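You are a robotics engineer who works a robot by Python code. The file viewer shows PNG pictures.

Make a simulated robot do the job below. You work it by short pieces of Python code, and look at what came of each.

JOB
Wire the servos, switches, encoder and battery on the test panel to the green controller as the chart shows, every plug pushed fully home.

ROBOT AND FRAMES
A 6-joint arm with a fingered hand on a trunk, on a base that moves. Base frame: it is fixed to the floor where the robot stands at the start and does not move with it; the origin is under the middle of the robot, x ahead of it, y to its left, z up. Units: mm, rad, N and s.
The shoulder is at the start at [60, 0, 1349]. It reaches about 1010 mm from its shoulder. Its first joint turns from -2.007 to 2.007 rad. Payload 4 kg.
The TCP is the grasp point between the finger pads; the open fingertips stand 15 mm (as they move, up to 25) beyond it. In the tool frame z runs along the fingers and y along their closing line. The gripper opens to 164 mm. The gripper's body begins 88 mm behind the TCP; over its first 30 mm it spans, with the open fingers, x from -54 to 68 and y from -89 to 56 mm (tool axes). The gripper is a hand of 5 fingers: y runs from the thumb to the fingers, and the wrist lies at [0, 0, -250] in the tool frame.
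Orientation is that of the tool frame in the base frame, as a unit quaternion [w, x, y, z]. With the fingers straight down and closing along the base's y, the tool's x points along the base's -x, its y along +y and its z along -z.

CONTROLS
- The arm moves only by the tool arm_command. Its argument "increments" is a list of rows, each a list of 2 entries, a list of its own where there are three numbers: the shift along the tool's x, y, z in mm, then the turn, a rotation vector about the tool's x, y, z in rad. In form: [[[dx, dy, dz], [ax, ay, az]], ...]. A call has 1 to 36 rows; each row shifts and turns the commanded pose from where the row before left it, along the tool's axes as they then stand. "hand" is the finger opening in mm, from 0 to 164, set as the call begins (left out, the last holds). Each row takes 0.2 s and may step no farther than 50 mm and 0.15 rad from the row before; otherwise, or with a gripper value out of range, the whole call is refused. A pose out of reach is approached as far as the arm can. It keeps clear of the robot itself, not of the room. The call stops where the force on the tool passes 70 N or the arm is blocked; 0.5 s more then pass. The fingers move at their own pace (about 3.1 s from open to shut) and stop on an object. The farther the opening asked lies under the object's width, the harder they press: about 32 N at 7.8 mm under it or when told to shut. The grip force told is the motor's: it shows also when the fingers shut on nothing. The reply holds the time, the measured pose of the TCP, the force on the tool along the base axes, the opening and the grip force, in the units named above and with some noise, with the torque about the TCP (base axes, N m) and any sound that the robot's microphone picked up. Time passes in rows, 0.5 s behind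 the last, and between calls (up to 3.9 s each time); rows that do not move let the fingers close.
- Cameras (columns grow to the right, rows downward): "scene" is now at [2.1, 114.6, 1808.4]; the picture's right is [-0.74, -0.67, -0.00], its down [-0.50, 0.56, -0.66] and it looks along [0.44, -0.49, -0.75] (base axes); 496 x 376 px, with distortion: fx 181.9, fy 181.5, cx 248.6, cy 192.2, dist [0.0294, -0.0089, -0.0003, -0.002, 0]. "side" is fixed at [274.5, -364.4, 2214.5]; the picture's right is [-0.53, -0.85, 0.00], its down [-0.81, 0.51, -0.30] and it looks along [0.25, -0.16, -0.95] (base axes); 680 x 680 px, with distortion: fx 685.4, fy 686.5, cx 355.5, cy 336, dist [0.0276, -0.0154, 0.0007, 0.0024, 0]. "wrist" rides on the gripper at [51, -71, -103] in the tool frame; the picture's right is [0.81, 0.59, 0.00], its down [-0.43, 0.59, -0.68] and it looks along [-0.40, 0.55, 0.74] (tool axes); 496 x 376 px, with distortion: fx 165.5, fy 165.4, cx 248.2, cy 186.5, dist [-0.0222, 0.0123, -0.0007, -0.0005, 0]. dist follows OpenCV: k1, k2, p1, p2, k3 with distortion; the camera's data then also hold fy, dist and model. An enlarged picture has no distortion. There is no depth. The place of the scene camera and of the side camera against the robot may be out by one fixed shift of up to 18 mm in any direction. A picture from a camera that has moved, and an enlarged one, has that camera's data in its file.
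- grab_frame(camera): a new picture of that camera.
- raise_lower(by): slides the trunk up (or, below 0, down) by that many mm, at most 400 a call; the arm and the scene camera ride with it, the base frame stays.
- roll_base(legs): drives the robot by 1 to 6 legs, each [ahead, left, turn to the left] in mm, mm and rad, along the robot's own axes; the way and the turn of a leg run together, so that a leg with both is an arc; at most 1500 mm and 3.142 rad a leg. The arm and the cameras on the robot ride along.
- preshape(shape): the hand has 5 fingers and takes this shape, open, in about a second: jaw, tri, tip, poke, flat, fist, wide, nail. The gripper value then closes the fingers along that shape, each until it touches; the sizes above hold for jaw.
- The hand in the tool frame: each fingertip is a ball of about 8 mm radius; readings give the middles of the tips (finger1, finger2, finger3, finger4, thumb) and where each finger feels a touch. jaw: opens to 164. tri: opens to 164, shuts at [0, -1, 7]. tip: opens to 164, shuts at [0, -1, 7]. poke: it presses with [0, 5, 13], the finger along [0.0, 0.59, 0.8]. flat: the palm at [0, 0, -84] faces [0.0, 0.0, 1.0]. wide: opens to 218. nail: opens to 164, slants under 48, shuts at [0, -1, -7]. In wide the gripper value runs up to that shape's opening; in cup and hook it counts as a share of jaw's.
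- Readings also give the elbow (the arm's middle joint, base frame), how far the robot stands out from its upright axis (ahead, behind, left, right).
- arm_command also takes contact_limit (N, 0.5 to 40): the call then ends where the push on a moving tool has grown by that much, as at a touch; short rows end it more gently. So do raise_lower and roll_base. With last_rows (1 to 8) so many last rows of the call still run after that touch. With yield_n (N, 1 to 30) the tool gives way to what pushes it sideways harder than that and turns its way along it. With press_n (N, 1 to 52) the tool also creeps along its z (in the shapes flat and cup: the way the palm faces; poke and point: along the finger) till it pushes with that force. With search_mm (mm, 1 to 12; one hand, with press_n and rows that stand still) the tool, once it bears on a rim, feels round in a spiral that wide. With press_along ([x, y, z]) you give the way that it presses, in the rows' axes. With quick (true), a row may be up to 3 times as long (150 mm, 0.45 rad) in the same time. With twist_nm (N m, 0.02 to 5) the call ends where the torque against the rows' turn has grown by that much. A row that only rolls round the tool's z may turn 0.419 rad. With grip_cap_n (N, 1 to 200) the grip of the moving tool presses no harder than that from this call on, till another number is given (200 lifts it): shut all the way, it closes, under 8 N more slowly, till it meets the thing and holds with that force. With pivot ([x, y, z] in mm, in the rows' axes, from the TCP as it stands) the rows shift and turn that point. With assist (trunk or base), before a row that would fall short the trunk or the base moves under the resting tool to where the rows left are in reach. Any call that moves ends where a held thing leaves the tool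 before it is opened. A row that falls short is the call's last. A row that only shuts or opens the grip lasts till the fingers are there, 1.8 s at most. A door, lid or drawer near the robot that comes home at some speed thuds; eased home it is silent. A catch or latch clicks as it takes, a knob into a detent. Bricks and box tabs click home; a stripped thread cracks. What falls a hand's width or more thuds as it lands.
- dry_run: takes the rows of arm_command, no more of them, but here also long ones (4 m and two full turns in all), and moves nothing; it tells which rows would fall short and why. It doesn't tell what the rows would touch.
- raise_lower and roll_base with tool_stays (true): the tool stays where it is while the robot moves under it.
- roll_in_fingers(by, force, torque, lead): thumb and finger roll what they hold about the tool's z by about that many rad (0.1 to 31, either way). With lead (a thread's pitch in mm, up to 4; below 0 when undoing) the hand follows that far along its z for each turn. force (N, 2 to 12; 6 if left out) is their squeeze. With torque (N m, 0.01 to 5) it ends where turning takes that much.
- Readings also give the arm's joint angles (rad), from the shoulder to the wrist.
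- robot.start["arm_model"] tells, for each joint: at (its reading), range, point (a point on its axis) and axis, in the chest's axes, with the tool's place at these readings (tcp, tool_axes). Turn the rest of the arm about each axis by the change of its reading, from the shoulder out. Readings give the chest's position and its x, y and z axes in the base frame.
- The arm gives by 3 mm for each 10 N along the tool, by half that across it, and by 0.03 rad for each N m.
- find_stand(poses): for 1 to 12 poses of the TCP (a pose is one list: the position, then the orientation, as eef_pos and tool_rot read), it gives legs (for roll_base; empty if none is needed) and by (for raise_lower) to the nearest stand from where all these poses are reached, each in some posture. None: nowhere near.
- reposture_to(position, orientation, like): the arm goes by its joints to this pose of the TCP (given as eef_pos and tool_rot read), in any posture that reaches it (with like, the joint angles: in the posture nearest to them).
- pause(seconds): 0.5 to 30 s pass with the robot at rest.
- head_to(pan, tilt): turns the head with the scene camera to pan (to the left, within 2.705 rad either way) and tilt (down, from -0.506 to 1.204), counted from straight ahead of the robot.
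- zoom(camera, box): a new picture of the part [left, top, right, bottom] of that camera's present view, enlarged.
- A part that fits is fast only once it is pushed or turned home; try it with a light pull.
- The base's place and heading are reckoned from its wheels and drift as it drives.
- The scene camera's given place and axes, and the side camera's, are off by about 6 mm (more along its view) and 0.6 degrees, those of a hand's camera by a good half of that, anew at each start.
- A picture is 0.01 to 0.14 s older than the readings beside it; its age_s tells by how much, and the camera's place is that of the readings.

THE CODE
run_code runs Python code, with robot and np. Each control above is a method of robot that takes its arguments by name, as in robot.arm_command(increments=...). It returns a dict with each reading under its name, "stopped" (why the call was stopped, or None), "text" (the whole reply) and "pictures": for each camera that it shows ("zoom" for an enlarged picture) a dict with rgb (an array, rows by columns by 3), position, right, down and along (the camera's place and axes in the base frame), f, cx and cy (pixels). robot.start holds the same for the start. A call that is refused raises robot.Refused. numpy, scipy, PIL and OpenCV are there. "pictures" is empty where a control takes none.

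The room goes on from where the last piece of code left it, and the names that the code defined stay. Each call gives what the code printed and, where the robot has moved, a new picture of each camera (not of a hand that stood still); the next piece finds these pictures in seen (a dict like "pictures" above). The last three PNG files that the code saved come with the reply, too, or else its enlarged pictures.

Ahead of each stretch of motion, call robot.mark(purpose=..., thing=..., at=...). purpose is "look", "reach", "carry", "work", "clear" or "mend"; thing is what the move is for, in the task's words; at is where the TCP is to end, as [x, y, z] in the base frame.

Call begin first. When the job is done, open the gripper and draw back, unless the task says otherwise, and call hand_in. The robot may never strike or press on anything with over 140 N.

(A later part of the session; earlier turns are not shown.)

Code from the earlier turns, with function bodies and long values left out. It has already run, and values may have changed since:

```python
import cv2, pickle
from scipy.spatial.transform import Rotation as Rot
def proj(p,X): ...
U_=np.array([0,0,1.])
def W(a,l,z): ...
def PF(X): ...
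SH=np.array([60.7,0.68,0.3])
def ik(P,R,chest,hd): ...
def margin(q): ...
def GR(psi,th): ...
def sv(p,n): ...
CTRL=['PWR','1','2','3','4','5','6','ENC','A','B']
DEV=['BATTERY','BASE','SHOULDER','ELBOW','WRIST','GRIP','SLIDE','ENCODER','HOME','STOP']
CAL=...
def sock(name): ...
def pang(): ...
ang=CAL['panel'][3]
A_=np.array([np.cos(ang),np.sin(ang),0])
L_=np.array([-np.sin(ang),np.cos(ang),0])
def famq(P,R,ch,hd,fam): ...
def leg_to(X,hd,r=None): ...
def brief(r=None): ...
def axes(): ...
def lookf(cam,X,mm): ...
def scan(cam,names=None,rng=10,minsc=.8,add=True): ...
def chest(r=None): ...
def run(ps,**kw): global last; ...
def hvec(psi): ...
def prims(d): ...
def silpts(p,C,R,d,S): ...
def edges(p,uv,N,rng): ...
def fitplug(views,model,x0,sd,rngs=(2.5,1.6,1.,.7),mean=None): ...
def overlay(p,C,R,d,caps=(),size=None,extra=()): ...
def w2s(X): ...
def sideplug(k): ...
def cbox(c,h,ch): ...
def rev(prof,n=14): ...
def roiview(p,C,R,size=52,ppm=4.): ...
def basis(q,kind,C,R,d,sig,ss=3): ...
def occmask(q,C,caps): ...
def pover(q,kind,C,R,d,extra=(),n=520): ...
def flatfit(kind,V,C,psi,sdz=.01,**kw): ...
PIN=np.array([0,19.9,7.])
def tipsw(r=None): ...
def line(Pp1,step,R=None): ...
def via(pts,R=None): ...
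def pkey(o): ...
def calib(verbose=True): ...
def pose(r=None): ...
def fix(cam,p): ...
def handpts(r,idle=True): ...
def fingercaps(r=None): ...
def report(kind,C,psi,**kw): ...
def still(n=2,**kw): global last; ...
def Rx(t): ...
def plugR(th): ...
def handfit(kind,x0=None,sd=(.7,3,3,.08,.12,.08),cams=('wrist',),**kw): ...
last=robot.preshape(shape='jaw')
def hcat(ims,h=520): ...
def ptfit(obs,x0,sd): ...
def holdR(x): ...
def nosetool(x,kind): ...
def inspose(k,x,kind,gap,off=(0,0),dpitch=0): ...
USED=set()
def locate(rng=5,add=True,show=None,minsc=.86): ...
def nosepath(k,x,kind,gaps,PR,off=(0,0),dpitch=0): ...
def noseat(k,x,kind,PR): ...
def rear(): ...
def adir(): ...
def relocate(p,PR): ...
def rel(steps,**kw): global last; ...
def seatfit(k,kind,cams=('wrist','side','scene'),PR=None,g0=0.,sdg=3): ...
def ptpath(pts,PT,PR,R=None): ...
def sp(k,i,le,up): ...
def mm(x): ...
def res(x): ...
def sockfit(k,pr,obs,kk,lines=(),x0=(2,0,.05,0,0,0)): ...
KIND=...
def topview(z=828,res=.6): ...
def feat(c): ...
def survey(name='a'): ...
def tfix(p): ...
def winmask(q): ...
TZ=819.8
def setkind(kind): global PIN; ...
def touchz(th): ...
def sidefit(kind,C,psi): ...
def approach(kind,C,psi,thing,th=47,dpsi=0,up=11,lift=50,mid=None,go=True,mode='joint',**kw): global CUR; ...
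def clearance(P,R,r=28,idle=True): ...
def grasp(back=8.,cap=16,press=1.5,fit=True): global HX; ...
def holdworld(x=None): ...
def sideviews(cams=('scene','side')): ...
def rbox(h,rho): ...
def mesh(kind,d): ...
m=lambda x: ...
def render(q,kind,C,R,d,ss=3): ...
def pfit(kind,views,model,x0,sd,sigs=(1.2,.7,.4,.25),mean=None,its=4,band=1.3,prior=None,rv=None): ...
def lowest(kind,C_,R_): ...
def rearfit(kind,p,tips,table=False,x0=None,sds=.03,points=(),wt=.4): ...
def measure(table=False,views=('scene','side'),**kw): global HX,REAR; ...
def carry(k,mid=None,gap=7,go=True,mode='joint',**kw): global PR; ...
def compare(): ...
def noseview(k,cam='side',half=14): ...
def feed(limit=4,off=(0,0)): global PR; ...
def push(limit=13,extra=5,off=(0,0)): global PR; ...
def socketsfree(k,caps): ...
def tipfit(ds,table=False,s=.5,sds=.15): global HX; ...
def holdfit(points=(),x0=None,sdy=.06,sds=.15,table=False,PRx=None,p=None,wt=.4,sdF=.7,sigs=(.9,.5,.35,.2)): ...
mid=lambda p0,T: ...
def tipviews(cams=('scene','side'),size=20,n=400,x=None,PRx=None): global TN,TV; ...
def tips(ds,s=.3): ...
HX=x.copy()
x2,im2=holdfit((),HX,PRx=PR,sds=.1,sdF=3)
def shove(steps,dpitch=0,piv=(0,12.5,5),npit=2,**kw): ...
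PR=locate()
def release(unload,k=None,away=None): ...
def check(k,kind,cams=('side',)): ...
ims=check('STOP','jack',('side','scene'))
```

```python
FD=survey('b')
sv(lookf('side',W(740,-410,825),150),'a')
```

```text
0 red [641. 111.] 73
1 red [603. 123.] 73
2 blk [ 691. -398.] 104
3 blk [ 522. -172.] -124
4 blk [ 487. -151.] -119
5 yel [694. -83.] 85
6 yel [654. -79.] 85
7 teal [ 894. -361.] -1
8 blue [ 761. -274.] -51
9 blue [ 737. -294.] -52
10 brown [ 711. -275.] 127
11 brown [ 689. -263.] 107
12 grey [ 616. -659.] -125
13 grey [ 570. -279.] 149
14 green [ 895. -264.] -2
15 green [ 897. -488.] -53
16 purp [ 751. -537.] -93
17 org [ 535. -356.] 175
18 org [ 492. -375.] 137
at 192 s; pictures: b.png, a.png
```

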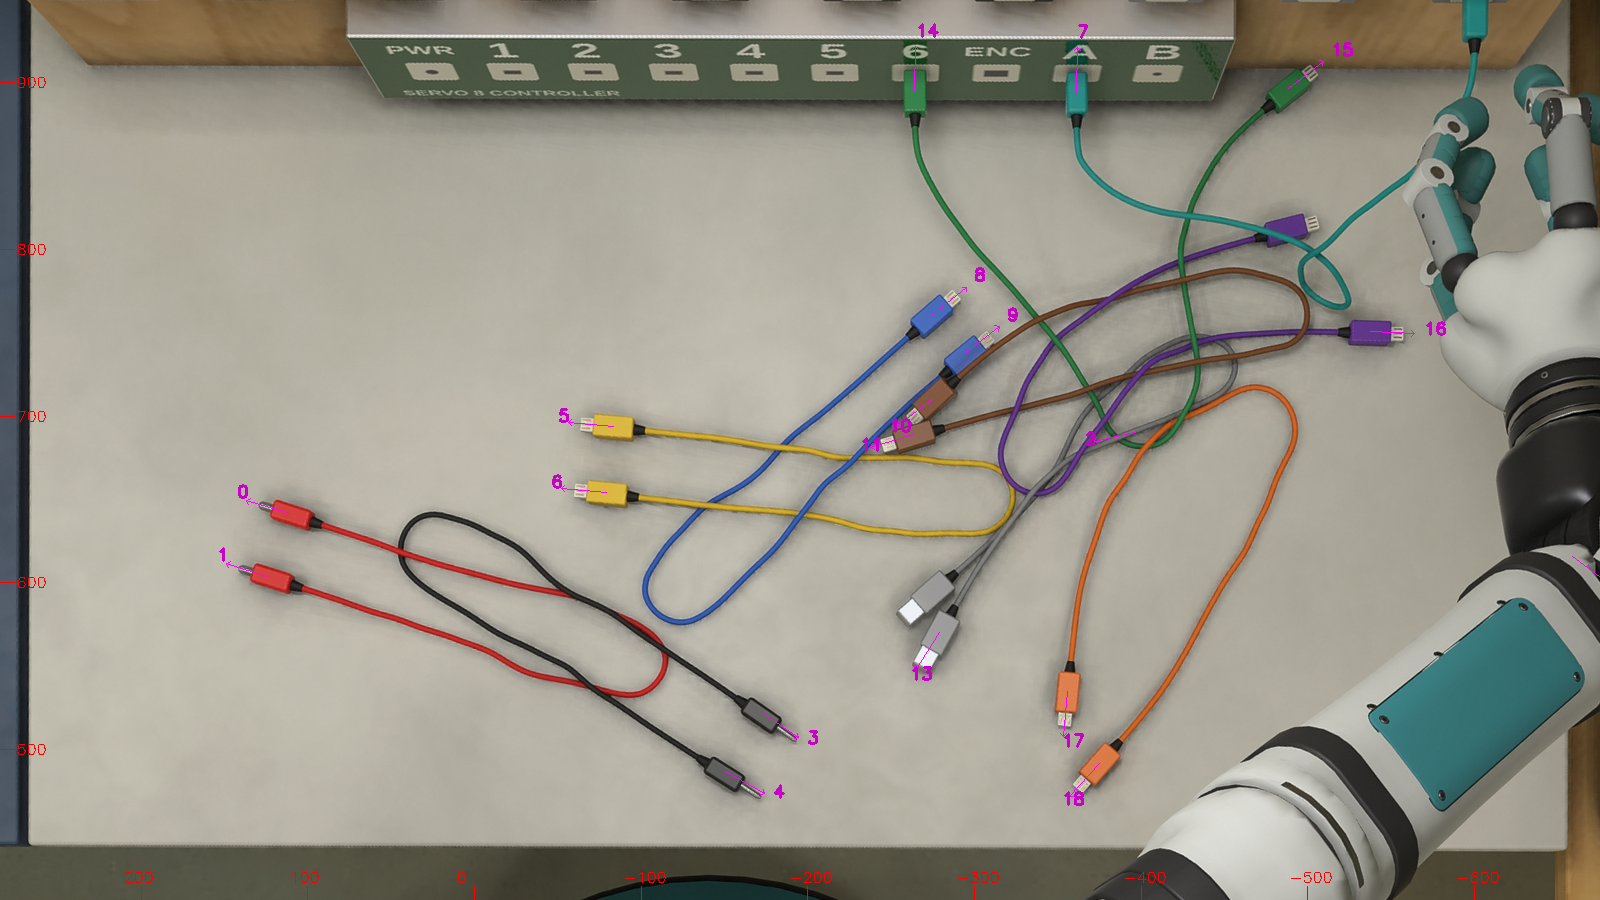

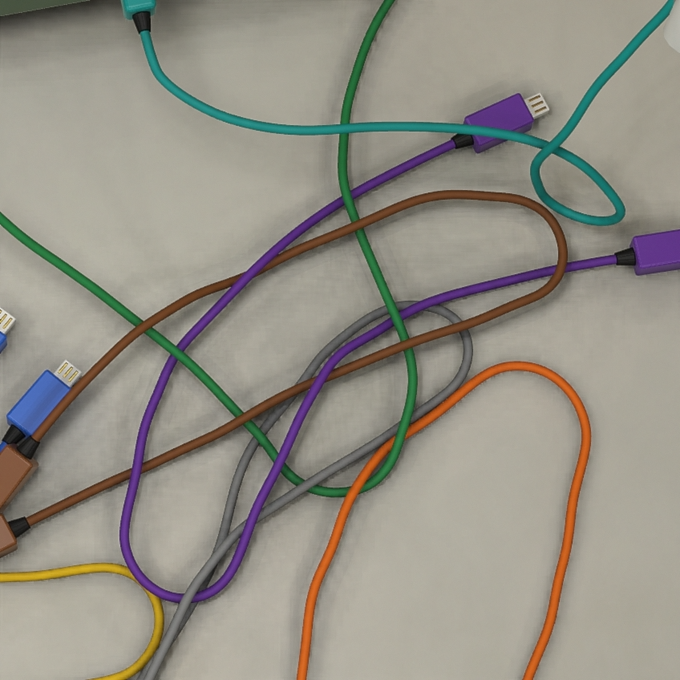

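```python
Xc=W(780,-500,840)
p1=lookf('side',Xc,70);p2=lookf('scene',Xc,70);p3=lookf('wrist',Xc,70)
sv(hcat([p1,p2,p3],500),'a')
X=[f for f in FD if f[0]=='purp'][0]
C,psi,im=sidefit('servo',X[1],X[2]);setkind('servo')
R1=GR(psi,np.radians(47));G=C-8*hvec(psi);G[2]=touchz(np.radians(47))
print(ik(G-R1@PIN,R1,*chest()),clearance(G-R1@PIN,R1,27,False))
HS=np.r_[0,15.3,12.1,0,np.radians(64),0]
for k in ('3','4','5','ENC','B','GRIP','SLIDE','ELBOW','WRIST'):
    print(k,ik(*inspose(k,HS,'servo',0),*chest()))
```

```text
side fit [ 750.42 -537.39  825.5 ] -91.8 [(6404, 0.099)]
[array([ 0.45,  1.06,  0.  ,  1.37, -1.25,  0.79, -1.02]), array([ 0.45,  1.06,  0.  ,  1.37,  1.9 , -0.79,  2.12])] (-0.004688934583441551, 64.08323128392546)
3 [array([0.09, 0.74, 0.  , 2.06, 3.04, 0.78, 0.04]), array([ 0.09,  0.74,  0.  ,  2.06, -0.1 , -0.78, -3.1 ])]
4 [array([0.19, 0.75, 0.  , 2.04, 2.9 , 0.77, 0.09]), array([ 0.19,  0.75,  0.  ,  2.04, -0.24, -0.77, -3.05])]
5 [array([0.29, 0.76, 0.  , 2.01, 2.77, 0.76, 0.15]), array([ 0.29,  0.76,  0.  ,  2.01, -0.37, -0.76, -2.99])]
ENC [array([0.47, 0.81, 0.  , 1.89, 2.5 , 0.74, 0.29]), array([ 0.47,  0.81,  0.  ,  1.89, -0.64, -0.74, -2.86])]
B [array([0.63, 0.88, 0.  , 1.72, 2.23, 0.72, 0.46]), array([ 0.63,  0.88,  0.  ,  1.72, -0.91, -0.72, -2.68])]
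GRIP [array([0.33, 0.49, 0.  , 2.05, 2.59, 0.57, 0.33]), array([ 0.33,  0.49,  0.  ,  2.05, -0.55, -0.57, -2.81])]
SLIDE [array([0.48, 0.55, 0.  , 1.95, 2.31, 0.59, 0.52]), array([ 0.48,  0.55,  0.  ,  1.95, -0.83, -0.59, -2.63])]
ELBOW [array([-0.03,  0.45,  0.  ,  2.13, -3.08,  0.55, -0.04]), array([-0.03,  0.45,  0.  ,  2.13,  0.06, -0.55,  3.11])]
WRIST [array([0.15, 0.46, 0.  , 2.11, 2.89, 0.56, 0.15]), array([ 0.15,  0.46,  0.  ,  2.11, -0.25, -0.56, -2.99])]
at 192 s; pictures: a.png
```

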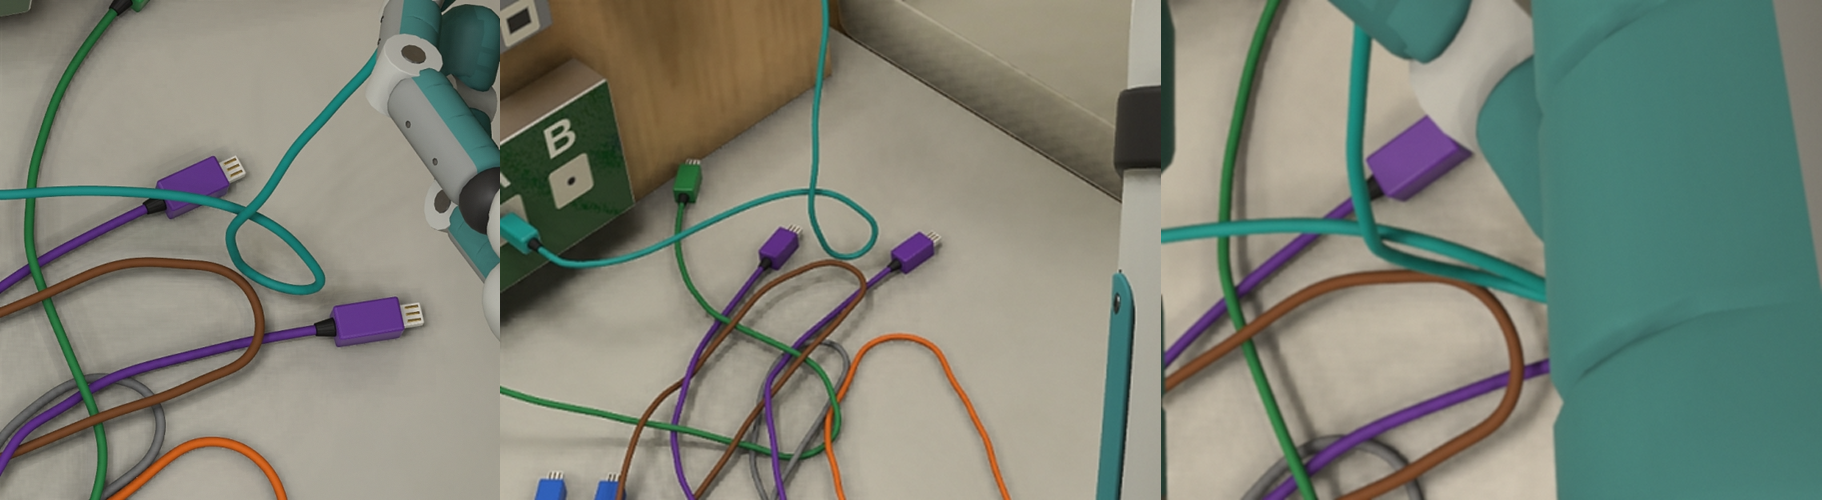

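```python
def cordpts(p,col,tol=18):
    hsv=cv2.cvtColor(p['rgb'],cv2.COLOR_RGB2HSV).astype(float)
    h={'teal':88,'green':67,'purp':135,'blue':110,'yel':24,'org':11,'red':1}[col]
    m=(np.abs((hsv[...,0]-h+90)%180-90)<7)&(hsv[...,1]>130)&(hsv[...,2]>50)
    return m
def carve(ps,col,lo,hi,step=2.):
    g=np.stack(np.meshgrid(*[np.arange(lo[i],hi[i],step) for i in range(3)],indexing='ij'),-1).reshape(-1,3)
    X=g[:,:1]*A_+g[:,1:2]*L_+g[:,2:]*U_;ok=np.ones(len(X),bool)
    for p in ps:
        m=cv2.erode(cordpts(p,col).astype(np.uint8),np.ones((3,3),np.uint8));uv=np.round(proj(p,X)).astype(int);H,Wd=m.shape
        ins=(uv[:,0]>=0)&(uv[:,0]<Wd)&(uv[:,1]>=0)&(uv[:,1]<H);v=np.zeros(len(X),bool);v[ins]=m[uv[ins,1],uv[ins,0]]>0;ok&=v
    return g[ok]
g=carve([p1,p2],'teal',(720,-560,820),(860,-380,960))
import itertools
for l0 in range(-560,-380,10):
    s=g[(g[:,1]>=l0)&(g[:,1]<l0+10)]
    if len(s):
        from scipy.cluster.hierarchy import fclusterdata
        lab=fclusterdata(s,5,criterion='distance') if len(s)>1 else [1]
        print(l0,[np.round(s[np.array(lab)==j].mean(0)).astype(int).tolist() for j in set(lab)])
```

```text
-550 [[832, -543, 821]]
-540 [[806, -534, 956], [824, -535, 831], [830, -540, 824]]
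-530 [[798, -523, 950], [800, -522, 936], [817, -527, 841], [771, -524, 831], [766, -522, 840]]
-520 [[760, -517, 854], [763, -517, 841], [766, -512, 870], [808, -514, 825], [807, -517, 855], [801, -513, 882], [799, -513, 898], [796, -512, 912], [793, -516, 945], [796, -514, 923]]
-510 [[768, -506, 835], [764, -510, 838], [798, -506, 837], [794, -502, 846], [776, -503, 881], [772, -508, 876], [795, -507, 869], [800, -510, 864], [797, -509, 883], [787, -506, 935], [792, -506, 896], [790, -506, 911], [752, -504, 880]]
-500 [[753, -493, 897], [771, -500, 837], [775, -496, 942], [778, -496, 922], [781, -495, 897], [787, -495, 866], [792, -500, 848]]
-490 [[762, -484, 948], [767, -489, 950], [768, -488, 934], [771, -489, 920], [757, -484, 906], [779, -489, 868], [777, -486, 891], [776, -490, 900], [766, -482, 912], [774, -490, 908], [758, -482, 958]]
-480 [[789, -476, 891], [759, -478, 926], [750, -474, 955], [754, -476, 944]]
-470 [[790, -466, 893]]
-460 [[793, -460, 893], [795, -454, 893]]
-450 [[795, -446, 895]]
-440 [[798, -437, 894]]
-430 [[799, -428, 895]]
-420 [[800, -417, 896]]
-410 [[800, -410, 898]]
at 192 s; pictures: none, as the robot has not moved
```

```python
def pk(a,l,h,th=47):
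    R=GR(ang+np.radians(h),np.radians(th));G=W(a,l,TZ+9)-8*hvec(ang+np.radians(h));return G-R@np.array([0,20,7.]),R
PK={'red1':(641,111,73),'blk1':(522,-172,-123),'blk2':(487,-150,-117),'yel1':(694,-83,85),'blu1':(761,-274,-51),'brn1':(711,-276,126),'brn2':(689,-263,106),'gry1':(590,-272,130),'gry2':(570,-279,149),'org1':(535,-356,175),'org2':(492,-375,138),'pur2':(751,-537,-92)}
def feas(tasks,stands):
    print(' '*17+' '.join(f'{k[:6]:>6}' for k in tasks))
    for ab,lb,zc in stands:
        ch=W(ab,lb,zc);s=''
        for k,(P,R) in tasks.items():
            q=famq(P,R,ch,ang,1)
            s+='     --' if q is None else f' {margin(q):5.2f}'+('s' if abs(q[5])<.12 else '+' if q[5]>0 else '-')
        print(f'{ab:4d} {lb:5d} {zc:5d}',s)
ST=[(ab,lb,zc) for ab,lb in ((130,-320),(130,-200),(130,-90),(130,60),(30,-320),(30,-90)) for zc in (1080,1160,1300,1420)]
feas({k:pk(*v) for k,v in PK.items()},ST)
feas({k:inspose(k,HS,'servo',0) for k in ['PWR','1','2','3','4','5','ENC','B']+DEV[:-1]},ST)
```

```text
red1   blk1   blk2   yel1   blu1   brn1   brn2   gry1   gry2   org1   org2   pur2
 130  -320  1080   0.56+  0.00-  0.00-  0.56+  0.60- -0.10+  0.15+  0.07+ -0.01+ -0.27-  0.08+  0.41-
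 130  -320  1160   0.62+  0.01-  0.01-  0.59+  0.47- -0.02+  0.24+  0.18+  0.10+ -0.27-  0.22+  0.46-
 130  -320  1300   0.61+  0.01- -0.01-  0.61+  0.25-  0.06+  0.32+  0.30+  0.23+ -0.27-  0.37+  0.48-
 130  -320  1420   0.57+ -0.00- -0.02-  0.61+  0.21- -0.03+  0.33+  0.32+  0.24+ -0.27-  0.41+  0.47-
 130  -200  1080   0.39+  0.14-  0.13-  0.43+  0.53- -0.23+  0.01+ -0.04+ -0.09+ -0.11- -0.03+  0.51-
 130  -200  1160   0.45+  0.09-  0.06-  0.49+  0.37- -0.15+  0.10+  0.07+  0.02+ -0.11-  0.09+  0.55-
 130  -200  1300   0.66+  0.01- -0.04-  0.54+  0.13- -0.10+  0.18+  0.18+  0.14+ -0.10-  0.22+  0.58-
 130  -200  1420   0.63+ -0.01- -0.07-  0.55+  0.07-     --  0.16+  0.19+  0.15+ -0.10-  0.24+  0.58-
 130   -90  1080   0.33+  0.23-  0.19-  0.31+  0.52- -0.40+ -0.15+ -0.17+ -0.19+ -0.13- -0.27-  0.58-
 130   -90  1160   0.39+  0.13-  0.07-  0.38+  0.32- -0.33+ -0.07+ -0.07+ -0.08+ -0.03- -0.27-  0.62-
 130   -90  1300   0.60+  0.00- -0.09-  0.46+  0.09-     -- -0.00+  0.03+  0.02+  0.02- -0.27-  0.65-
 130   -90  1420   0.60+ -0.04- -0.14-  0.47+  0.04-     --     -- -0.01+ -0.02+  0.02- -0.27-  0.60-
 130    60  1080   0.38+  0.34-  0.28-  0.11+  0.58-     -- -0.49+ -0.42+ -0.39- -0.26- -0.45-  0.62-
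 130    60  1160   0.44+  0.23-  0.12-  0.19+  0.32-     -- -0.47+ -0.35+ -0.31- -0.19- -0.38-  0.66-
 130    60  1300   0.59+  0.05- -0.11-  0.27+  0.11-     --     -- -0.37+ -0.29- -0.16-     --  0.38-
 130    60  1420   0.59+ -0.01- -0.10-  0.26+  0.07-     --     --     --     --     --     --     --
  30  -320  1080   0.86+ -0.14- -0.08-  0.47+  0.58- -0.35+  0.01+ -0.09+ -0.20+ -0.24+ -0.07+  0.28-
  30  -320  1160   0.86+ -0.04-  0.02-  0.52+  0.62- -0.31+  0.08+ -0.01+ -0.11+ -0.14+  0.04+  0.33-
  30  -320  1300   0.83+  0.05-  0.09-  0.56+  0.60-     --  0.12+  0.07+ -0.04+ -0.05+  0.16+  0.36-
  30  -320  1420   0.83+  0.02-  0.09-  0.55+  0.61-     --     --  0.02+ -0.14+ -0.12+  0.16+     --
  30   -90  1080   0.63+  0.11-  0.18-  0.22+  0.85-     -- -0.36+ -0.37+ -0.41+ -0.35- -0.35+  0.41-
  30   -90  1160   0.65+  0.20-  0.23-  0.29+  0.68-     -- -0.33+ -0.29+ -0.33+ -0.27- -0.26+  0.45-
  30   -90  1300   0.65+  0.19-  0.11-  0.34+  0.46-     --     -- -0.30+ -0.34+ -0.25- -0.22+     --
  30   -90  1420   0.65+  0.18-  0.09-  0.32+  0.45-     --     --     --     --     --     --     --
                    PWR      1      2      3      4      5    ENC      B BATTER   BASE SHOULD  ELBOW  WRIST   GRIP  SLIDE ENCODE   HOME
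 130  -320  1080   0.54-  0.43-  0.33-  0.23-  0.14-  0.05- -0.12-  0.00+  0.67-  0.76-  0.83-  0.68-  0.49-  0.22- -0.11-  0.13+  0.51+
 130  -320  1160   0.38-  0.28-  0.19-  0.11-  0.04- -0.02- -0.13- -0.04+  0.69-  0.74-  0.61-  0.43-  0.25-  0.06- -0.12-  0.01+  0.30+
 130  -320  1300   0.23-  0.13-  0.06- -0.00- -0.05- -0.08- -0.13- -0.08+  0.67-  0.52-  0.32-  0.16-  0.04- -0.06- -0.13- -0.07+  0.15+
 130  -320  1420   0.21-  0.11-  0.03- -0.03- -0.07- -0.10- -0.14- -0.08+  0.66-  0.41-  0.21-  0.06- -0.03- -0.10- -0.14- -0.10+  0.11+
 130  -200  1080   0.27-  0.18-  0.09-  0.00- -0.09- -0.22+  0.10+  0.40+  0.80-  0.75-  0.60-  0.36-  0.06- -0.09+  0.33+  0.60+  0.73+
 130  -200  1160   0.14-  0.07-  0.00- -0.05- -0.11- -0.23+  0.04+  0.31+  0.70-  0.52-  0.34-  0.15- -0.03- -0.15+  0.16+  0.44+  0.71+
 130  -200  1300   0.02- -0.03- -0.07- -0.10- -0.13- -0.24+ -0.01+  0.23+  0.42-  0.24-  0.10- -0.01- -0.10- -0.18+  0.04+  0.26+  0.49+
 130  -200  1420  -0.00- -0.05- -0.09- -0.11- -0.13- -0.24+ -0.02+  0.21+  0.30-  0.13-  0.01- -0.07- -0.12- -0.20+  0.01+  0.21+  0.42+
 130   -90  1080   0.05- -0.03- -0.12- -0.16+  0.00+  0.16+  0.46+  0.75+  0.70-  0.52-  0.26- -0.07-  0.08+  0.47+  0.64+  0.79+  0.78+
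 130   -90  1160  -0.02- -0.08- -0.13- -0.18+ -0.04+  0.09+  0.36+  0.63+  0.45-  0.27-  0.09- -0.10- -0.03+  0.27+  0.55+  0.78+  0.76+
 130   -90  1300  -0.08- -0.11- -0.13- -0.19+ -0.08+  0.04+  0.27+  0.52+  0.18-  0.05- -0.04- -0.12- -0.10+  0.12+  0.35+  0.58+  0.69+
 130   -90  1420  -0.10- -0.12- -0.14- -0.20+ -0.08+  0.03+  0.26+  0.51+  0.08- -0.02- -0.09- -0.13- -0.12+  0.08+  0.28+  0.50+  0.64+
 130    60  1080  -0.12+  0.04+  0.20+  0.35+  0.50+  0.65+  0.75+  0.70+  0.29- -0.02-  0.02+  0.42+  0.63+  0.77+  0.79+  0.71+  0.62+
 130    60  1160  -0.14+ -0.01+  0.12+  0.26+  0.39+  0.53+  0.70+  0.69+  0.11- -0.08- -0.07+  0.23+  0.51+  0.76+  0.76+  0.71+  0.64+
 130    60  1300  -0.16+ -0.05+  0.07+  0.19+  0.30+  0.43+  0.64+  0.66+ -0.03- -0.11- -0.13+  0.10+  0.32+  0.55+  0.69+  0.68+  0.65+
 130    60  1420  -0.17+ -0.05+  0.06+  0.17+  0.29+  0.41+  0.64+  0.49+ -0.08- -0.13- -0.15+  0.06+  0.26+  0.47+  0.64+  0.66+  0.55+
  30  -320  1080   0.77-  0.63-  0.50-  0.38-  0.25-  0.13- -0.11-  0.02+  0.71-  0.83-  0.93-  0.92-  0.68-  0.34- -0.10-  0.21+  0.64+
  30  -320  1160   0.60-  0.47-  0.35-  0.24-  0.14-  0.05- -0.12- -0.03+  0.75-  0.84-  0.85-  0.62-  0.38-  0.13- -0.12-  0.04+  0.37+
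  30  -320  1300   0.46-  0.33-  0.22-  0.13-  0.05- -0.02- -0.13- -0.07+  0.58-  0.81-  0.54-  0.32-  0.15-  0.00- -0.13- -0.06+  0.18+
  30  -320  1420   0.53-  0.37-  0.23-  0.12-  0.04- -0.02- -0.13- -0.08+     --  0.72-  0.44-  0.23-  0.07- -0.04- -0.13- -0.09+  0.12+
  30   -90  1080   0.13-  0.01- -0.11- -0.15+  0.02+  0.20+  0.54+  0.86+  0.95-  0.71-  0.39- -0.04-  0.15+  0.59+  0.92+  0.96+  0.86+
  30   -90  1160   0.05- -0.04- -0.12- -0.17+ -0.03+  0.11+  0.41+  0.72+  0.65-  0.41-  0.17- -0.09- -0.01+  0.33+  0.64+  0.92+  0.86+
  30   -90  1300  -0.02- -0.07- -0.13- -0.19+ -0.07+  0.05+  0.31+  0.60+  0.35-  0.17-  0.02- -0.11- -0.09+  0.14+  0.39+  0.66+  0.83+
  30   -90  1420  -0.02- -0.08- -0.13- -0.19+ -0.08+  0.04+  0.31+  0.65+  0.25-  0.09- -0.03- -0.12- -0.12+  0.09+  0.32+  0.58+  0.81+
at 192 s; pictures: none, as the robot has not moved
```

```python
ST=[(ab,lb,zc) for ab,lb in ((150,-290),(100,-290),(100,-310)) for zc in (1020,1070,1120,1200)]
feas({k:pk(*v) for k,v in PK.items()},ST)
feas({k:inspose(k,HS,'servo',0) for k in ['PWR','1','2','3','4','5','ENC','B']+DEV[:-1]},ST)
p=fix('side',robot.grab_frame(camera='side')['pictures']['side']);ps_=fix('scene',robot.grab_frame(camera='scene')['pictures']['scene'])
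ims=[]
for q in (p,ps_):
    k=700/q['rgb'].shape[0];im=cv2.resize(q['rgb'],None,fx=k,fy=k,interpolation=cv2.INTER_CUBIC)
    for (ab,lb),col in (((130,-90),(0,255,0)),((100,-300),(255,0,0))):
        for z in (30,250):
            X=np.array([W(ab+315*np.cos(t),lb+315*np.sin(t),z) for t in np.linspace(0,2*np.pi,60)]);uv=proj(q,X)*k
            cv2.polylines(im,[uv.astype(np.int32)],False,col,1)
    X=np.array([W(a_,-657,TZ) for a_ in np.linspace(-100,900,20)]);cv2.polylines(im,[(proj(q,X)*k).astype(np.int32)],False,(0,0,255),1)
    ims.append(im)
sv(hcat(ims,700),'a');print(SH,last['text'])
```

```text
red1   blk1   blk2   yel1   blu1   brn1   brn2   gry1   gry2   org1   org2   pur2
 150  -290  1020   0.44+ -0.05- -0.02-  0.49+  0.52- -0.17+  0.07+ -0.02+ -0.10+ -0.22- -0.03+  0.40-
 150  -290  1070   0.45+  0.02-  0.02-  0.53+  0.53- -0.10+  0.13+  0.06+ -0.01+ -0.22-  0.07+  0.45-
 150  -290  1120   0.48+  0.03-  0.03-  0.56+  0.48- -0.04+  0.19+  0.13+  0.07+ -0.22-  0.16+  0.48-
 150  -290  1200   0.56+  0.02-  0.00-  0.59+  0.30-  0.03+  0.27+  0.23+  0.17+ -0.22-  0.28+  0.52-
 100  -290  1020   0.59+ -0.10- -0.06-  0.46+  0.60- -0.26+  0.01+ -0.09+ -0.18+ -0.24- -0.09+  0.35-
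 100  -290  1070   0.60+ -0.02-  0.03-  0.50+  0.63- -0.20+  0.07+ -0.01+ -0.10+ -0.24- -0.00+  0.39-
 100  -290  1120   0.62+  0.06-  0.07-  0.53+  0.61- -0.15+  0.12+  0.05+ -0.02+ -0.23-  0.08+  0.43-
 100  -290  1200   0.70+  0.07-  0.06-  0.56+  0.45- -0.09+  0.19+  0.14+  0.07+ -0.23-  0.19+  0.47-
 100  -310  1020   0.62+ -0.12- -0.09-  0.48+  0.58- -0.24+  0.03+ -0.07+ -0.16+ -0.26- -0.08+  0.33-
 100  -310  1070   0.63+ -0.04-  0.00-  0.52+  0.61- -0.18+  0.09+  0.00+ -0.08+ -0.26-  0.02+  0.37-
 100  -310  1120   0.66+  0.04-  0.04-  0.55+  0.62- -0.13+  0.15+  0.07+ -0.01+ -0.26-  0.10+  0.41-
 100  -310  1200   0.74+  0.05-  0.05-  0.58+  0.47- -0.07+  0.21+  0.16+  0.08+ -0.26-  0.21+  0.45-
                    PWR      1      2      3      4      5    ENC      B BATTER   BASE SHOULD  ELBOW  WRIST   GRIP  SLIDE ENCODE   HOME
 150  -290  1020   0.60-  0.50-  0.40-  0.29-  0.18-  0.06- -0.20+  0.19+  0.68-  0.77-  0.67-  0.57-  0.49-  0.28- -0.06+  0.47+  0.54+
 150  -290  1070   0.46-  0.36-  0.27-  0.18-  0.09- -0.00- -0.21+  0.12+  0.69-  0.77-  0.72-  0.57-  0.42-  0.12- -0.14+  0.31+  0.53+
 150  -290  1120   0.35-  0.26-  0.17-  0.10-  0.02- -0.04- -0.22+  0.07+  0.69-  0.76-  0.63-  0.45-  0.26-  0.03- -0.17+  0.18+  0.50+
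 150  -290  1200   0.23-  0.14-  0.07-  0.01- -0.04- -0.08- -0.23+  0.03+  0.68-  0.59-  0.41-  0.25-  0.10- -0.04- -0.20+  0.08+  0.34+
 100  -290  1020   0.68-  0.57-  0.46-  0.34-  0.21-  0.08- -0.20+  0.19+  0.71-  0.81-  0.78-  0.68-  0.61-  0.32- -0.05+  0.57+  0.65+
 100  -290  1070   0.54-  0.43-  0.33-  0.22-  0.12-  0.02- -0.21+  0.12+  0.73-  0.82-  0.84-  0.71-  0.47-  0.14- -0.13+  0.33+  0.68+
 100  -290  1120   0.43-  0.33-  0.23-  0.14-  0.06- -0.02- -0.22+  0.07+  0.74-  0.81-  0.71-  0.52-  0.30-  0.05- -0.17+  0.19+  0.52+
 100  -290  1200   0.30-  0.21-  0.13-  0.05- -0.01- -0.06- -0.23+  0.02+  0.73-  0.69-  0.49-  0.30-  0.13- -0.03- -0.20+  0.08+  0.35+
 100  -310  1020   0.73-  0.62-  0.51-  0.39-  0.26-  0.14- -0.14-  0.11+  0.68-  0.79-  0.80-  0.70-  0.63-  0.45- -0.24+  0.45+  0.63+
 100  -310  1070   0.59-  0.48-  0.37-  0.27-  0.16-  0.06- -0.14-  0.05+  0.70-  0.80-  0.87-  0.76-  0.53-  0.23- -0.26+  0.22+  0.61+
 100  -310  1120   0.48-  0.37-  0.27-  0.18-  0.09-  0.01- -0.14-  0.01+  0.72-  0.79-  0.76-  0.57-  0.35-  0.11- -0.26+  0.10+  0.44+
 100  -310  1200   0.35-  0.25-  0.16-  0.08-  0.02- -0.04- -0.14- -0.03+  0.72-  0.74-  0.54-  0.35-  0.17-  0.01- -0.27+  0.01+  0.28+
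[60.7   0.68  0.3 ] clock: 192.1
eef_pos: [520.4, -792.9, 1108.3]
tool_rot: [0.316, -0.486, 0.683, -0.443]
ft_force: [0.1, 0.5, 0.7]
torque: [0.02, 0.0, 0.02]
opening: 38.6
finger_force: 0.2
shape: jaw
fingertips: [[25.4, -7.8, 6.3], [15.9, 22.3, 6.7], [-16.4, 21.7, 7.0], [-25.6, -10.0, 5.5], [0.3, -26.6, 6.4]]
joint angles: [0.939, 0.63, 0.0, 1.581, 1.546, 0.855, 1.07]
elbow: [209.2, -381.6, 1417.6]
joints allow a turn about the tool's z of: [1.92, -4.014]
trunk travel left (down, up): [-687.0, 303.0]
robot x, y, heading: [94.2, -126.5, -0.364]
stands out: [664.0, 321.0, 310.0, 544.0]
chest position: [93.8, -131.6, 1159.2]
chest axes: [[0.9346, -0.3558, -0.001], [0.3558, 0.9346, 0.001], [0.0006, -0.0013, 1.0]]
head pan, tilt: [-0.836, 0.846]
at 192 s; pictures: a.png
```

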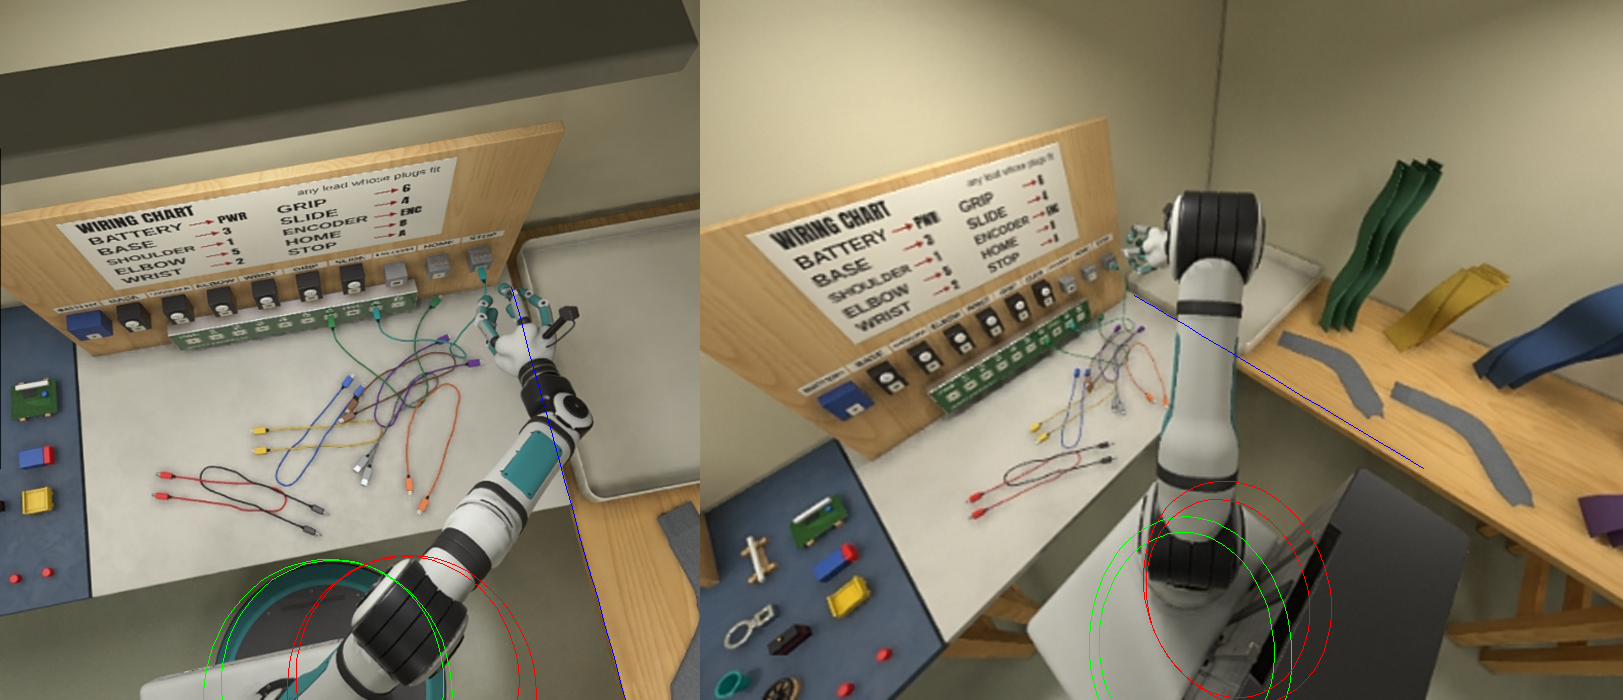

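```python
leg=leg_to(W(115,-305,0),ang);print(leg)
robot.mark(purpose='reach',thing='red battery lead',at=W(641,111,850).tolist())
last=robot.roll_base(legs=[leg],tool_stays=True);brief()
last=robot.raise_lower(by=-55);brief()
print(last['robot x, y, heading'],PF(np.array(last['chest position'])))
```

```text
[-18.66563634535855, -220.70773328092253, -0.003088291668776555]
t 197.1 stop None tcp [ 771.67 -548.86 1107.23] F [ 0.67 -0.06 -0.7 ] open 38.6 ff 0.0 q [0.6, 0.307, 0.0, 2.098, 2.037, 0.651, 0.716]
    torque: [-0.03, 0.0, 0.03]
    fingertips: [[25.4, -7.8, 6.3], [15.9, 22.3, 6.7], [-16.4, 21.7, 7.0], [-25.6, -10.0, 5.5], [0.3, -26.6, 6.4]]
t 198.4 stop None tcp [ 771.71 -549.15 1052.88] F [ 0.49  0.4  -0.4 ] open 38.6 ff 0.1 q [0.6, 0.307, 0.0, 2.096, 2.037, 0.649, 0.717]
    torque: [0.01, 0.02, -0.04]
    fingertips: [[25.4, -7.8, 6.3], [15.9, 22.3, 6.7], [-16.4, 21.7, 7.0], [-25.6, -10.0, 5.5], [0.3, -26.6, 6.4]]
[-6.3, -328.4, -0.366] [ 115.79 -306.99 1101.7 ]
at 198 s; pictures: scene, wrist, side
```

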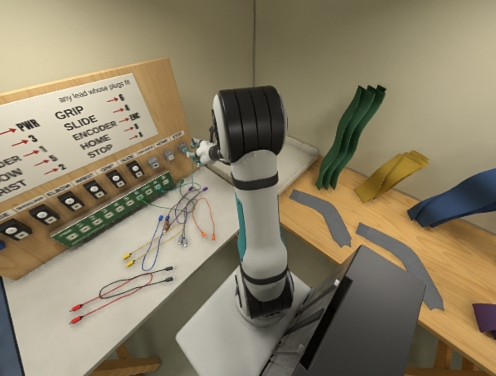

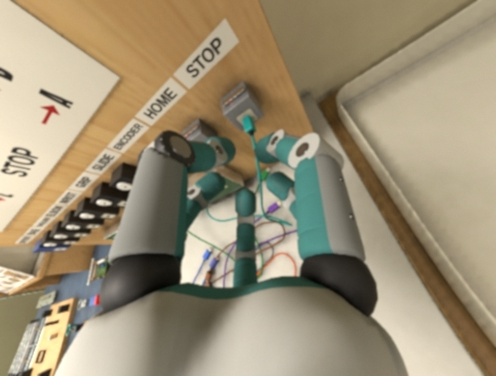

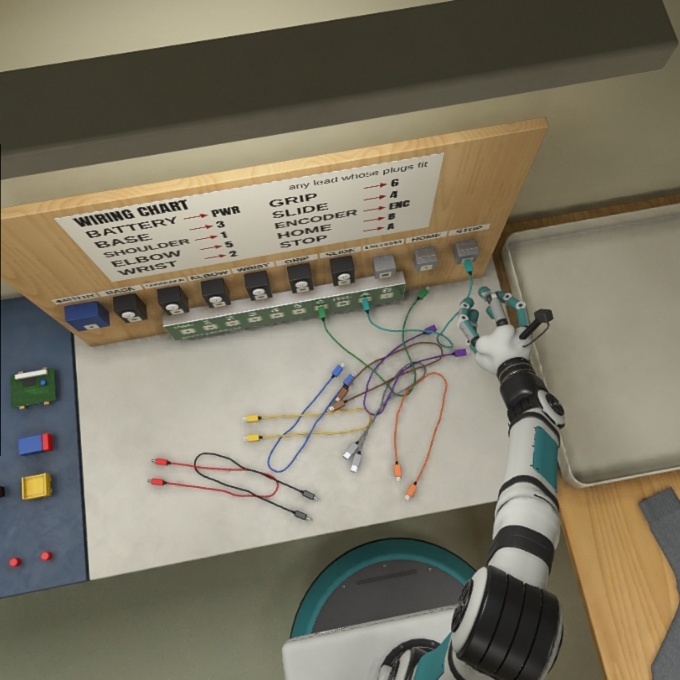

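```python
STAND=2;CAL['st'][2]=CAL['st'][1].copy()
o=scan('scene',[k for k in CTRL+DEV if k not in USED],rng=12)
calib()
o=scan('scene',[k for k in CTRL+DEV if k not in USED],rng=5,add=False)
PR=locate(rng=6,minsc=.8)
print(PF(sock('PWR')),PF(sock('BATTERY')),np.degrees(pang()-ang))
```

```text
scene [('PWR', -4.4, 0.8), ('1', -4.3, 0.6), ('2', -4.3, 0.5), ('3', -4.4, 0.6), ('4', -4.3, 0.6), ('5', -4.3, 0.3), ('ENC', -4.4, -0.0), ('B', -4.5, -0.2), ('BASE', -4.5, 0.9), ('SHOULDER', -4.5, 0.7), ('ELBOW', -4.4, 0.6), ('WRIST', -4.4, 0.4), ('GRIP', -4.3, 0.4), ('SLIDE', -4.4, 0.1), ('ENCODER', -4.6, -0.1), ('HOME', -4.4, -0.2)]
panel [ 757.8322 -496.8542  895.636    -0.3667   45.9998   80.0026  115.005    -0.0057    0.0214]
wrist [ 3.0256  0.1646 -3.0203  0.0032 -0.0021 -0.0013]
side [  6.3252 -15.5455  -7.3467   0.0028  -0.0089  -0.008 ]
scene [ 3.503  -9.6291 -5.1474 -0.0081 -0.0033  0.0025]
sd panel [1.0704 1.116  1.2394 0.0018] wrist [1.2421 0.9403 1.217  0.0012 0.0007 0.0011]
st {0: array([0., 0., 0.]), 1: array([4.8699, 0.9401, 0.0028]), 2: array([ 3.5635, -2.9321,  0.0005])}
  pe 2 [-0.1987 -0.0876 -0.1333  0.0001 -0.0007  0.0003] 0.02
  pe 2 [ 0.0001 -0.0551  0.0541  0.0002  0.0004 -0.0001] 0.04
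  pe 2 [ 0.0697 -0.0383  0.052   0.0001  0.0001  0.0002] 0.03
  pe 2 [-0.263   0.0006 -0.1499  0.     -0.0003 -0.0001] 0.09
  pe 2 [-0.2451  0.0891 -0.1778 -0.0002 -0.0004 -0.0002] 0.08
  pe 2 [-0.0226  0.0032  0.068   0.0002  0.0008 -0.0003] 0.09
side 22 rms 0.12 max 0.41
scene 97 rms 0.15 max 0.64
scene [('PWR', 0.1, 0.3), ('1', 0.1, 0.2), ('2', 0.1, 0.1), ('3', -0.0, 0.1), ('4', 0.1, 0.5), ('5', 0.1, 0.2), ('ENC', 0.0, 0.1), ('B', 0.0, 0.2), ('BASE', 0.1, 0.2), ('SHOULDER', -0.0, 0.2), ('ELBOW', -0.0, 0.4), ('WRIST', -0.0, 0.3), ('GRIP', 0.1, 0.4), ('SLIDE', 0.1, 0.3), ('ENCODER', 0.1, -0.0), ('HOME', 0.3, 0.2)]
located by ['WRIST'] shift [-0.11  0.01 -0.11] turn mrad [-0.13  0.12  0.18] sd [0.82 0.85 0.7 ] chi 0.03
[881.27  16.63 895.64] [ 881.3   169.65 1010.64] -0.0034873858433646858
at 198 s; pictures: 887_zoom.png, 888_zoom.png, 890_zoom.png
```

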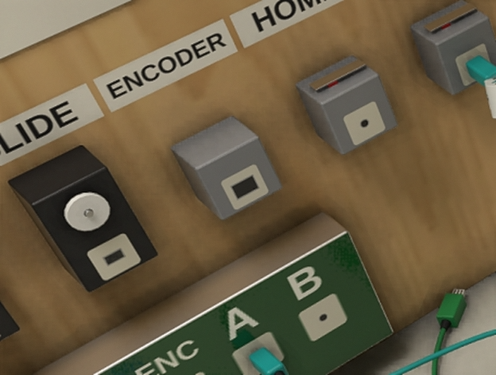

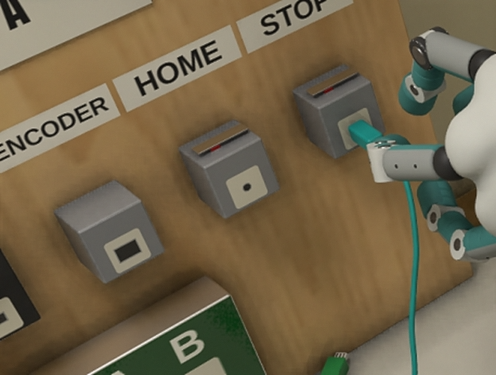

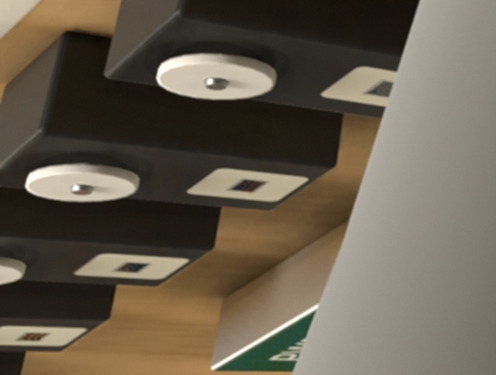

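```python
FD=survey('b')
def pickFD(col,a,l):
    f=min([f for f in FD if f[0]==col],key=lambda f:np.hypot(PF(f[1])[0]-a,PF(f[1])[1]-l));return sidefit(KIND[col],f[1],f[2])
C,psi,im=pickFD('red',641,115)
ps=approach('barrel',C,psi,'red battery lead',th=46.5,mid=[W(700,-350,1040),W(640,40,960)],go=False)
for P,R in ps[::3]: print(PF(P+R@PIN),np.round(clearance(P,R,27,False),1))
HJ=np.r_[0,13.4,13,0,np.radians(62.5),0]
print(famq(*inspose('PWR',HJ,'barrel',0),*chest(),1),famq(*inspose('BATTERY',HJ,'barrel',0),*chest(),1))
sv(im,'a')
```

```text
0 red [641. 115.] 72
1 red [603. 127.] 73
2 blk [ 522. -169.] -123
3 blk [ 487. -147.] -119
4 yel [693. -79.] 84
5 yel [654. -75.] 84
6 teal [ 895. -357.] 0
7 blue [ 761. -270.] -50
8 blue [ 737. -289.] -51
9 brown [ 711. -271.] 127
10 brown [ 689. -259.] 106
11 green [ 895. -259.] 0
12 green [ 897. -484.] -53
13 purp [ 752. -533.] -92
14 org [ 535. -352.] 175
15 org [ 492. -371.] 138
side fit [640.67 113.95 825.5 ] 71.7 [(5248, 0.232)]
plan: 23 rows, margin 0.17 (end 0.58), max dq 0.02, table 9.7 (mid 44.3), panel 73.3, pitch -3..16, q end [-0.54  0.64  0.    1.98  1.85  0.51  0.72]
every row is in reach
[ 768.19 -542.44 1033.26] [195.6  73.8]
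[ 743.   -460.51 1031.3 ] [194.5 107.6]
[ 716.97 -357.62 1020.78] [185.  135.2]
[ 694.78 -255.31 1003.46] [168.8 151.7]
[ 675.43 -154.23  979.55] [146.2 163. ]
[658.63 -55.2  947.54] [115.5 172.9]
[644.89  39.26 902.67] [ 71.9 172.6]
[638.31 102.63 846.67] [ 16.1 177.3]
[-0.61  0.79  0.    1.68  1.07 -0.63  2.48] [-0.8   0.84  0.    1.25  1.73 -0.71  1.82]
at 198 s; pictures: scene, wrist, side, b.png, a.png
```

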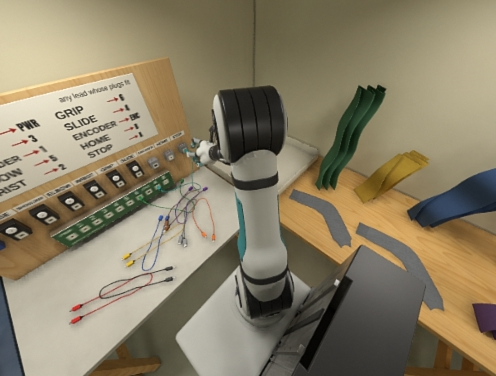

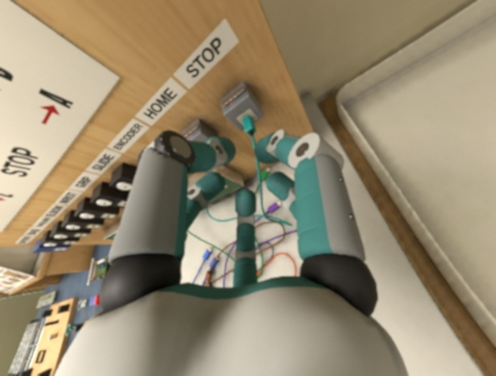

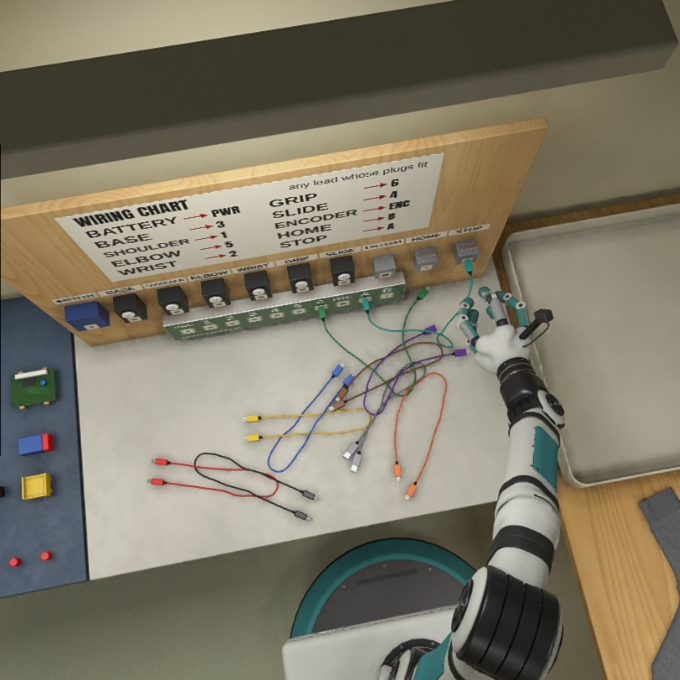

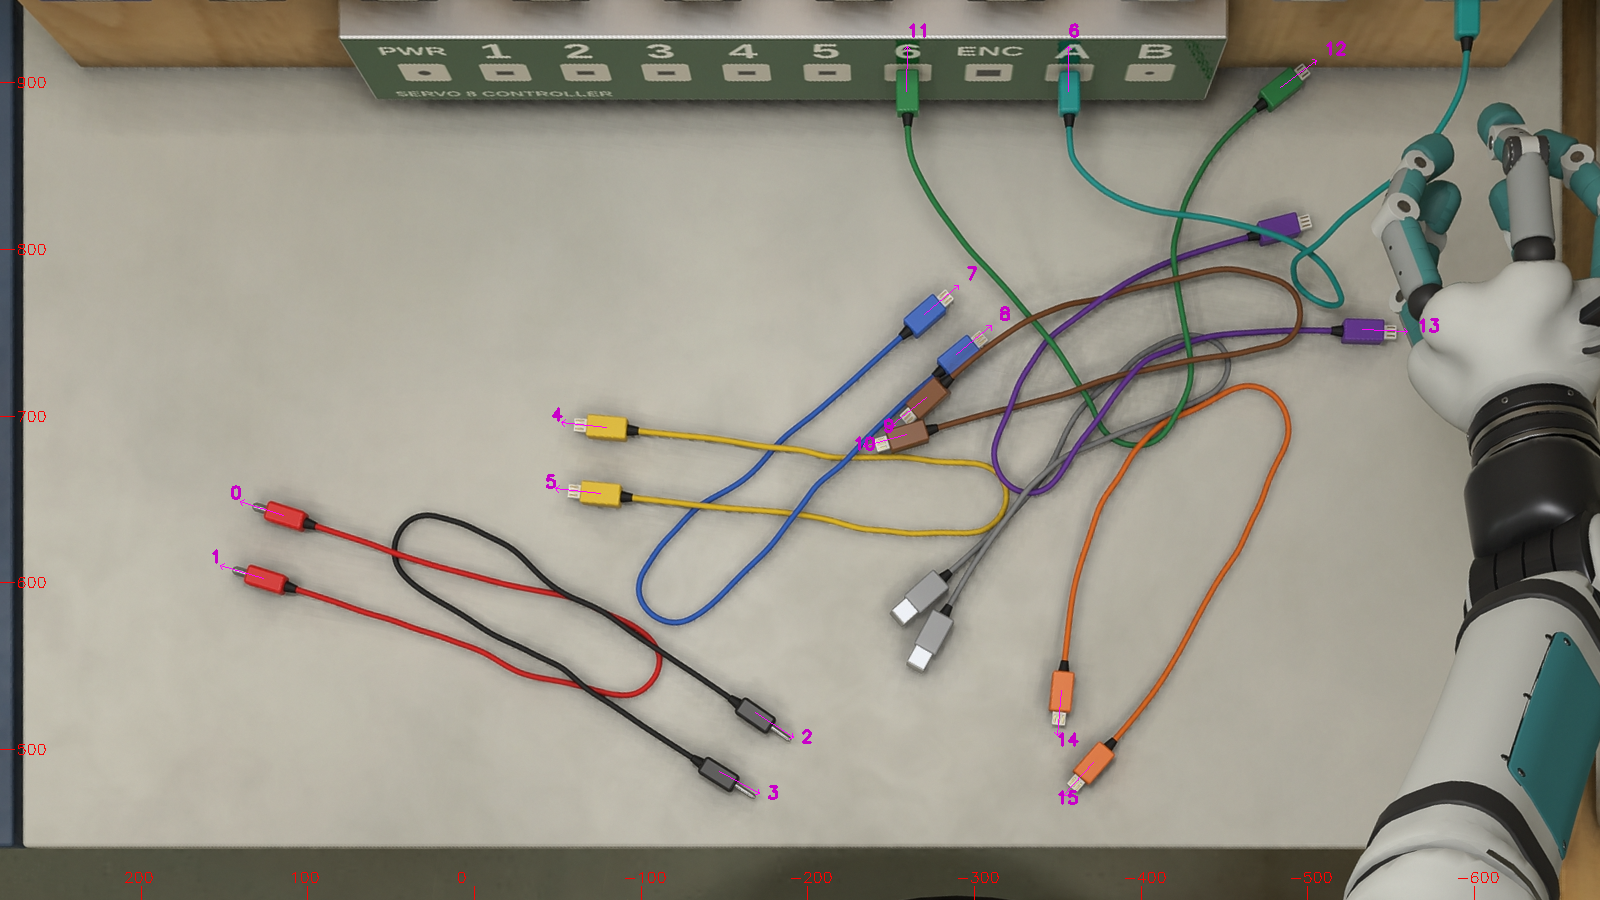

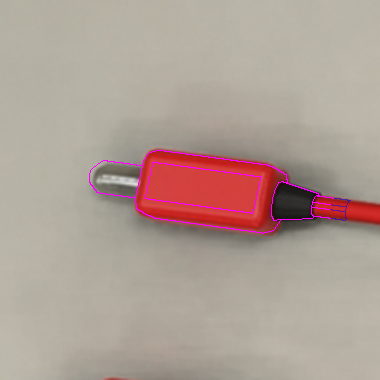

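```python
ps=approach('barrel',C,psi,'red battery lead',th=46.5,mid=[W(700,-350,1040),W(640,50,950)],go=True)
```

```text
plan: 23 rows, margin 0.17 (end 0.58), max dq 0.02, table 9.7 (mid 41.8), panel 73.3, pitch -3..16, q end [-0.54  0.64  0.    1.98  1.85  0.51  0.72]
every row is in reach
t 204.0 stop None tcp [640.21 112.72 857.22] F [-0.42 -0.59  0.7 ] open 34.6 ff 0.1 q [-0.539, 0.641, 0.0, 1.986, 1.864, 0.517, 0.709]
    torque: [-0.03, 0.02, 0.0]
    fingertips: [[23.6, -7.9, 7.3], [15.0, 19.9, 6.9], [-14.8, 20.1, 7.5], [-23.4, -7.5, 7.2], [-0.2, -25.6, 6.2]]
plug [640.65 114.11 825.5 ] 73.4 [(4879, 0.25)]
f2 [-10.63 -14.66  12.52] f3 [-9.4  15.12 12.01] pinch [-9.18  0.3  13.43]
at 204 s; pictures: scene, wrist, side, a.png
```

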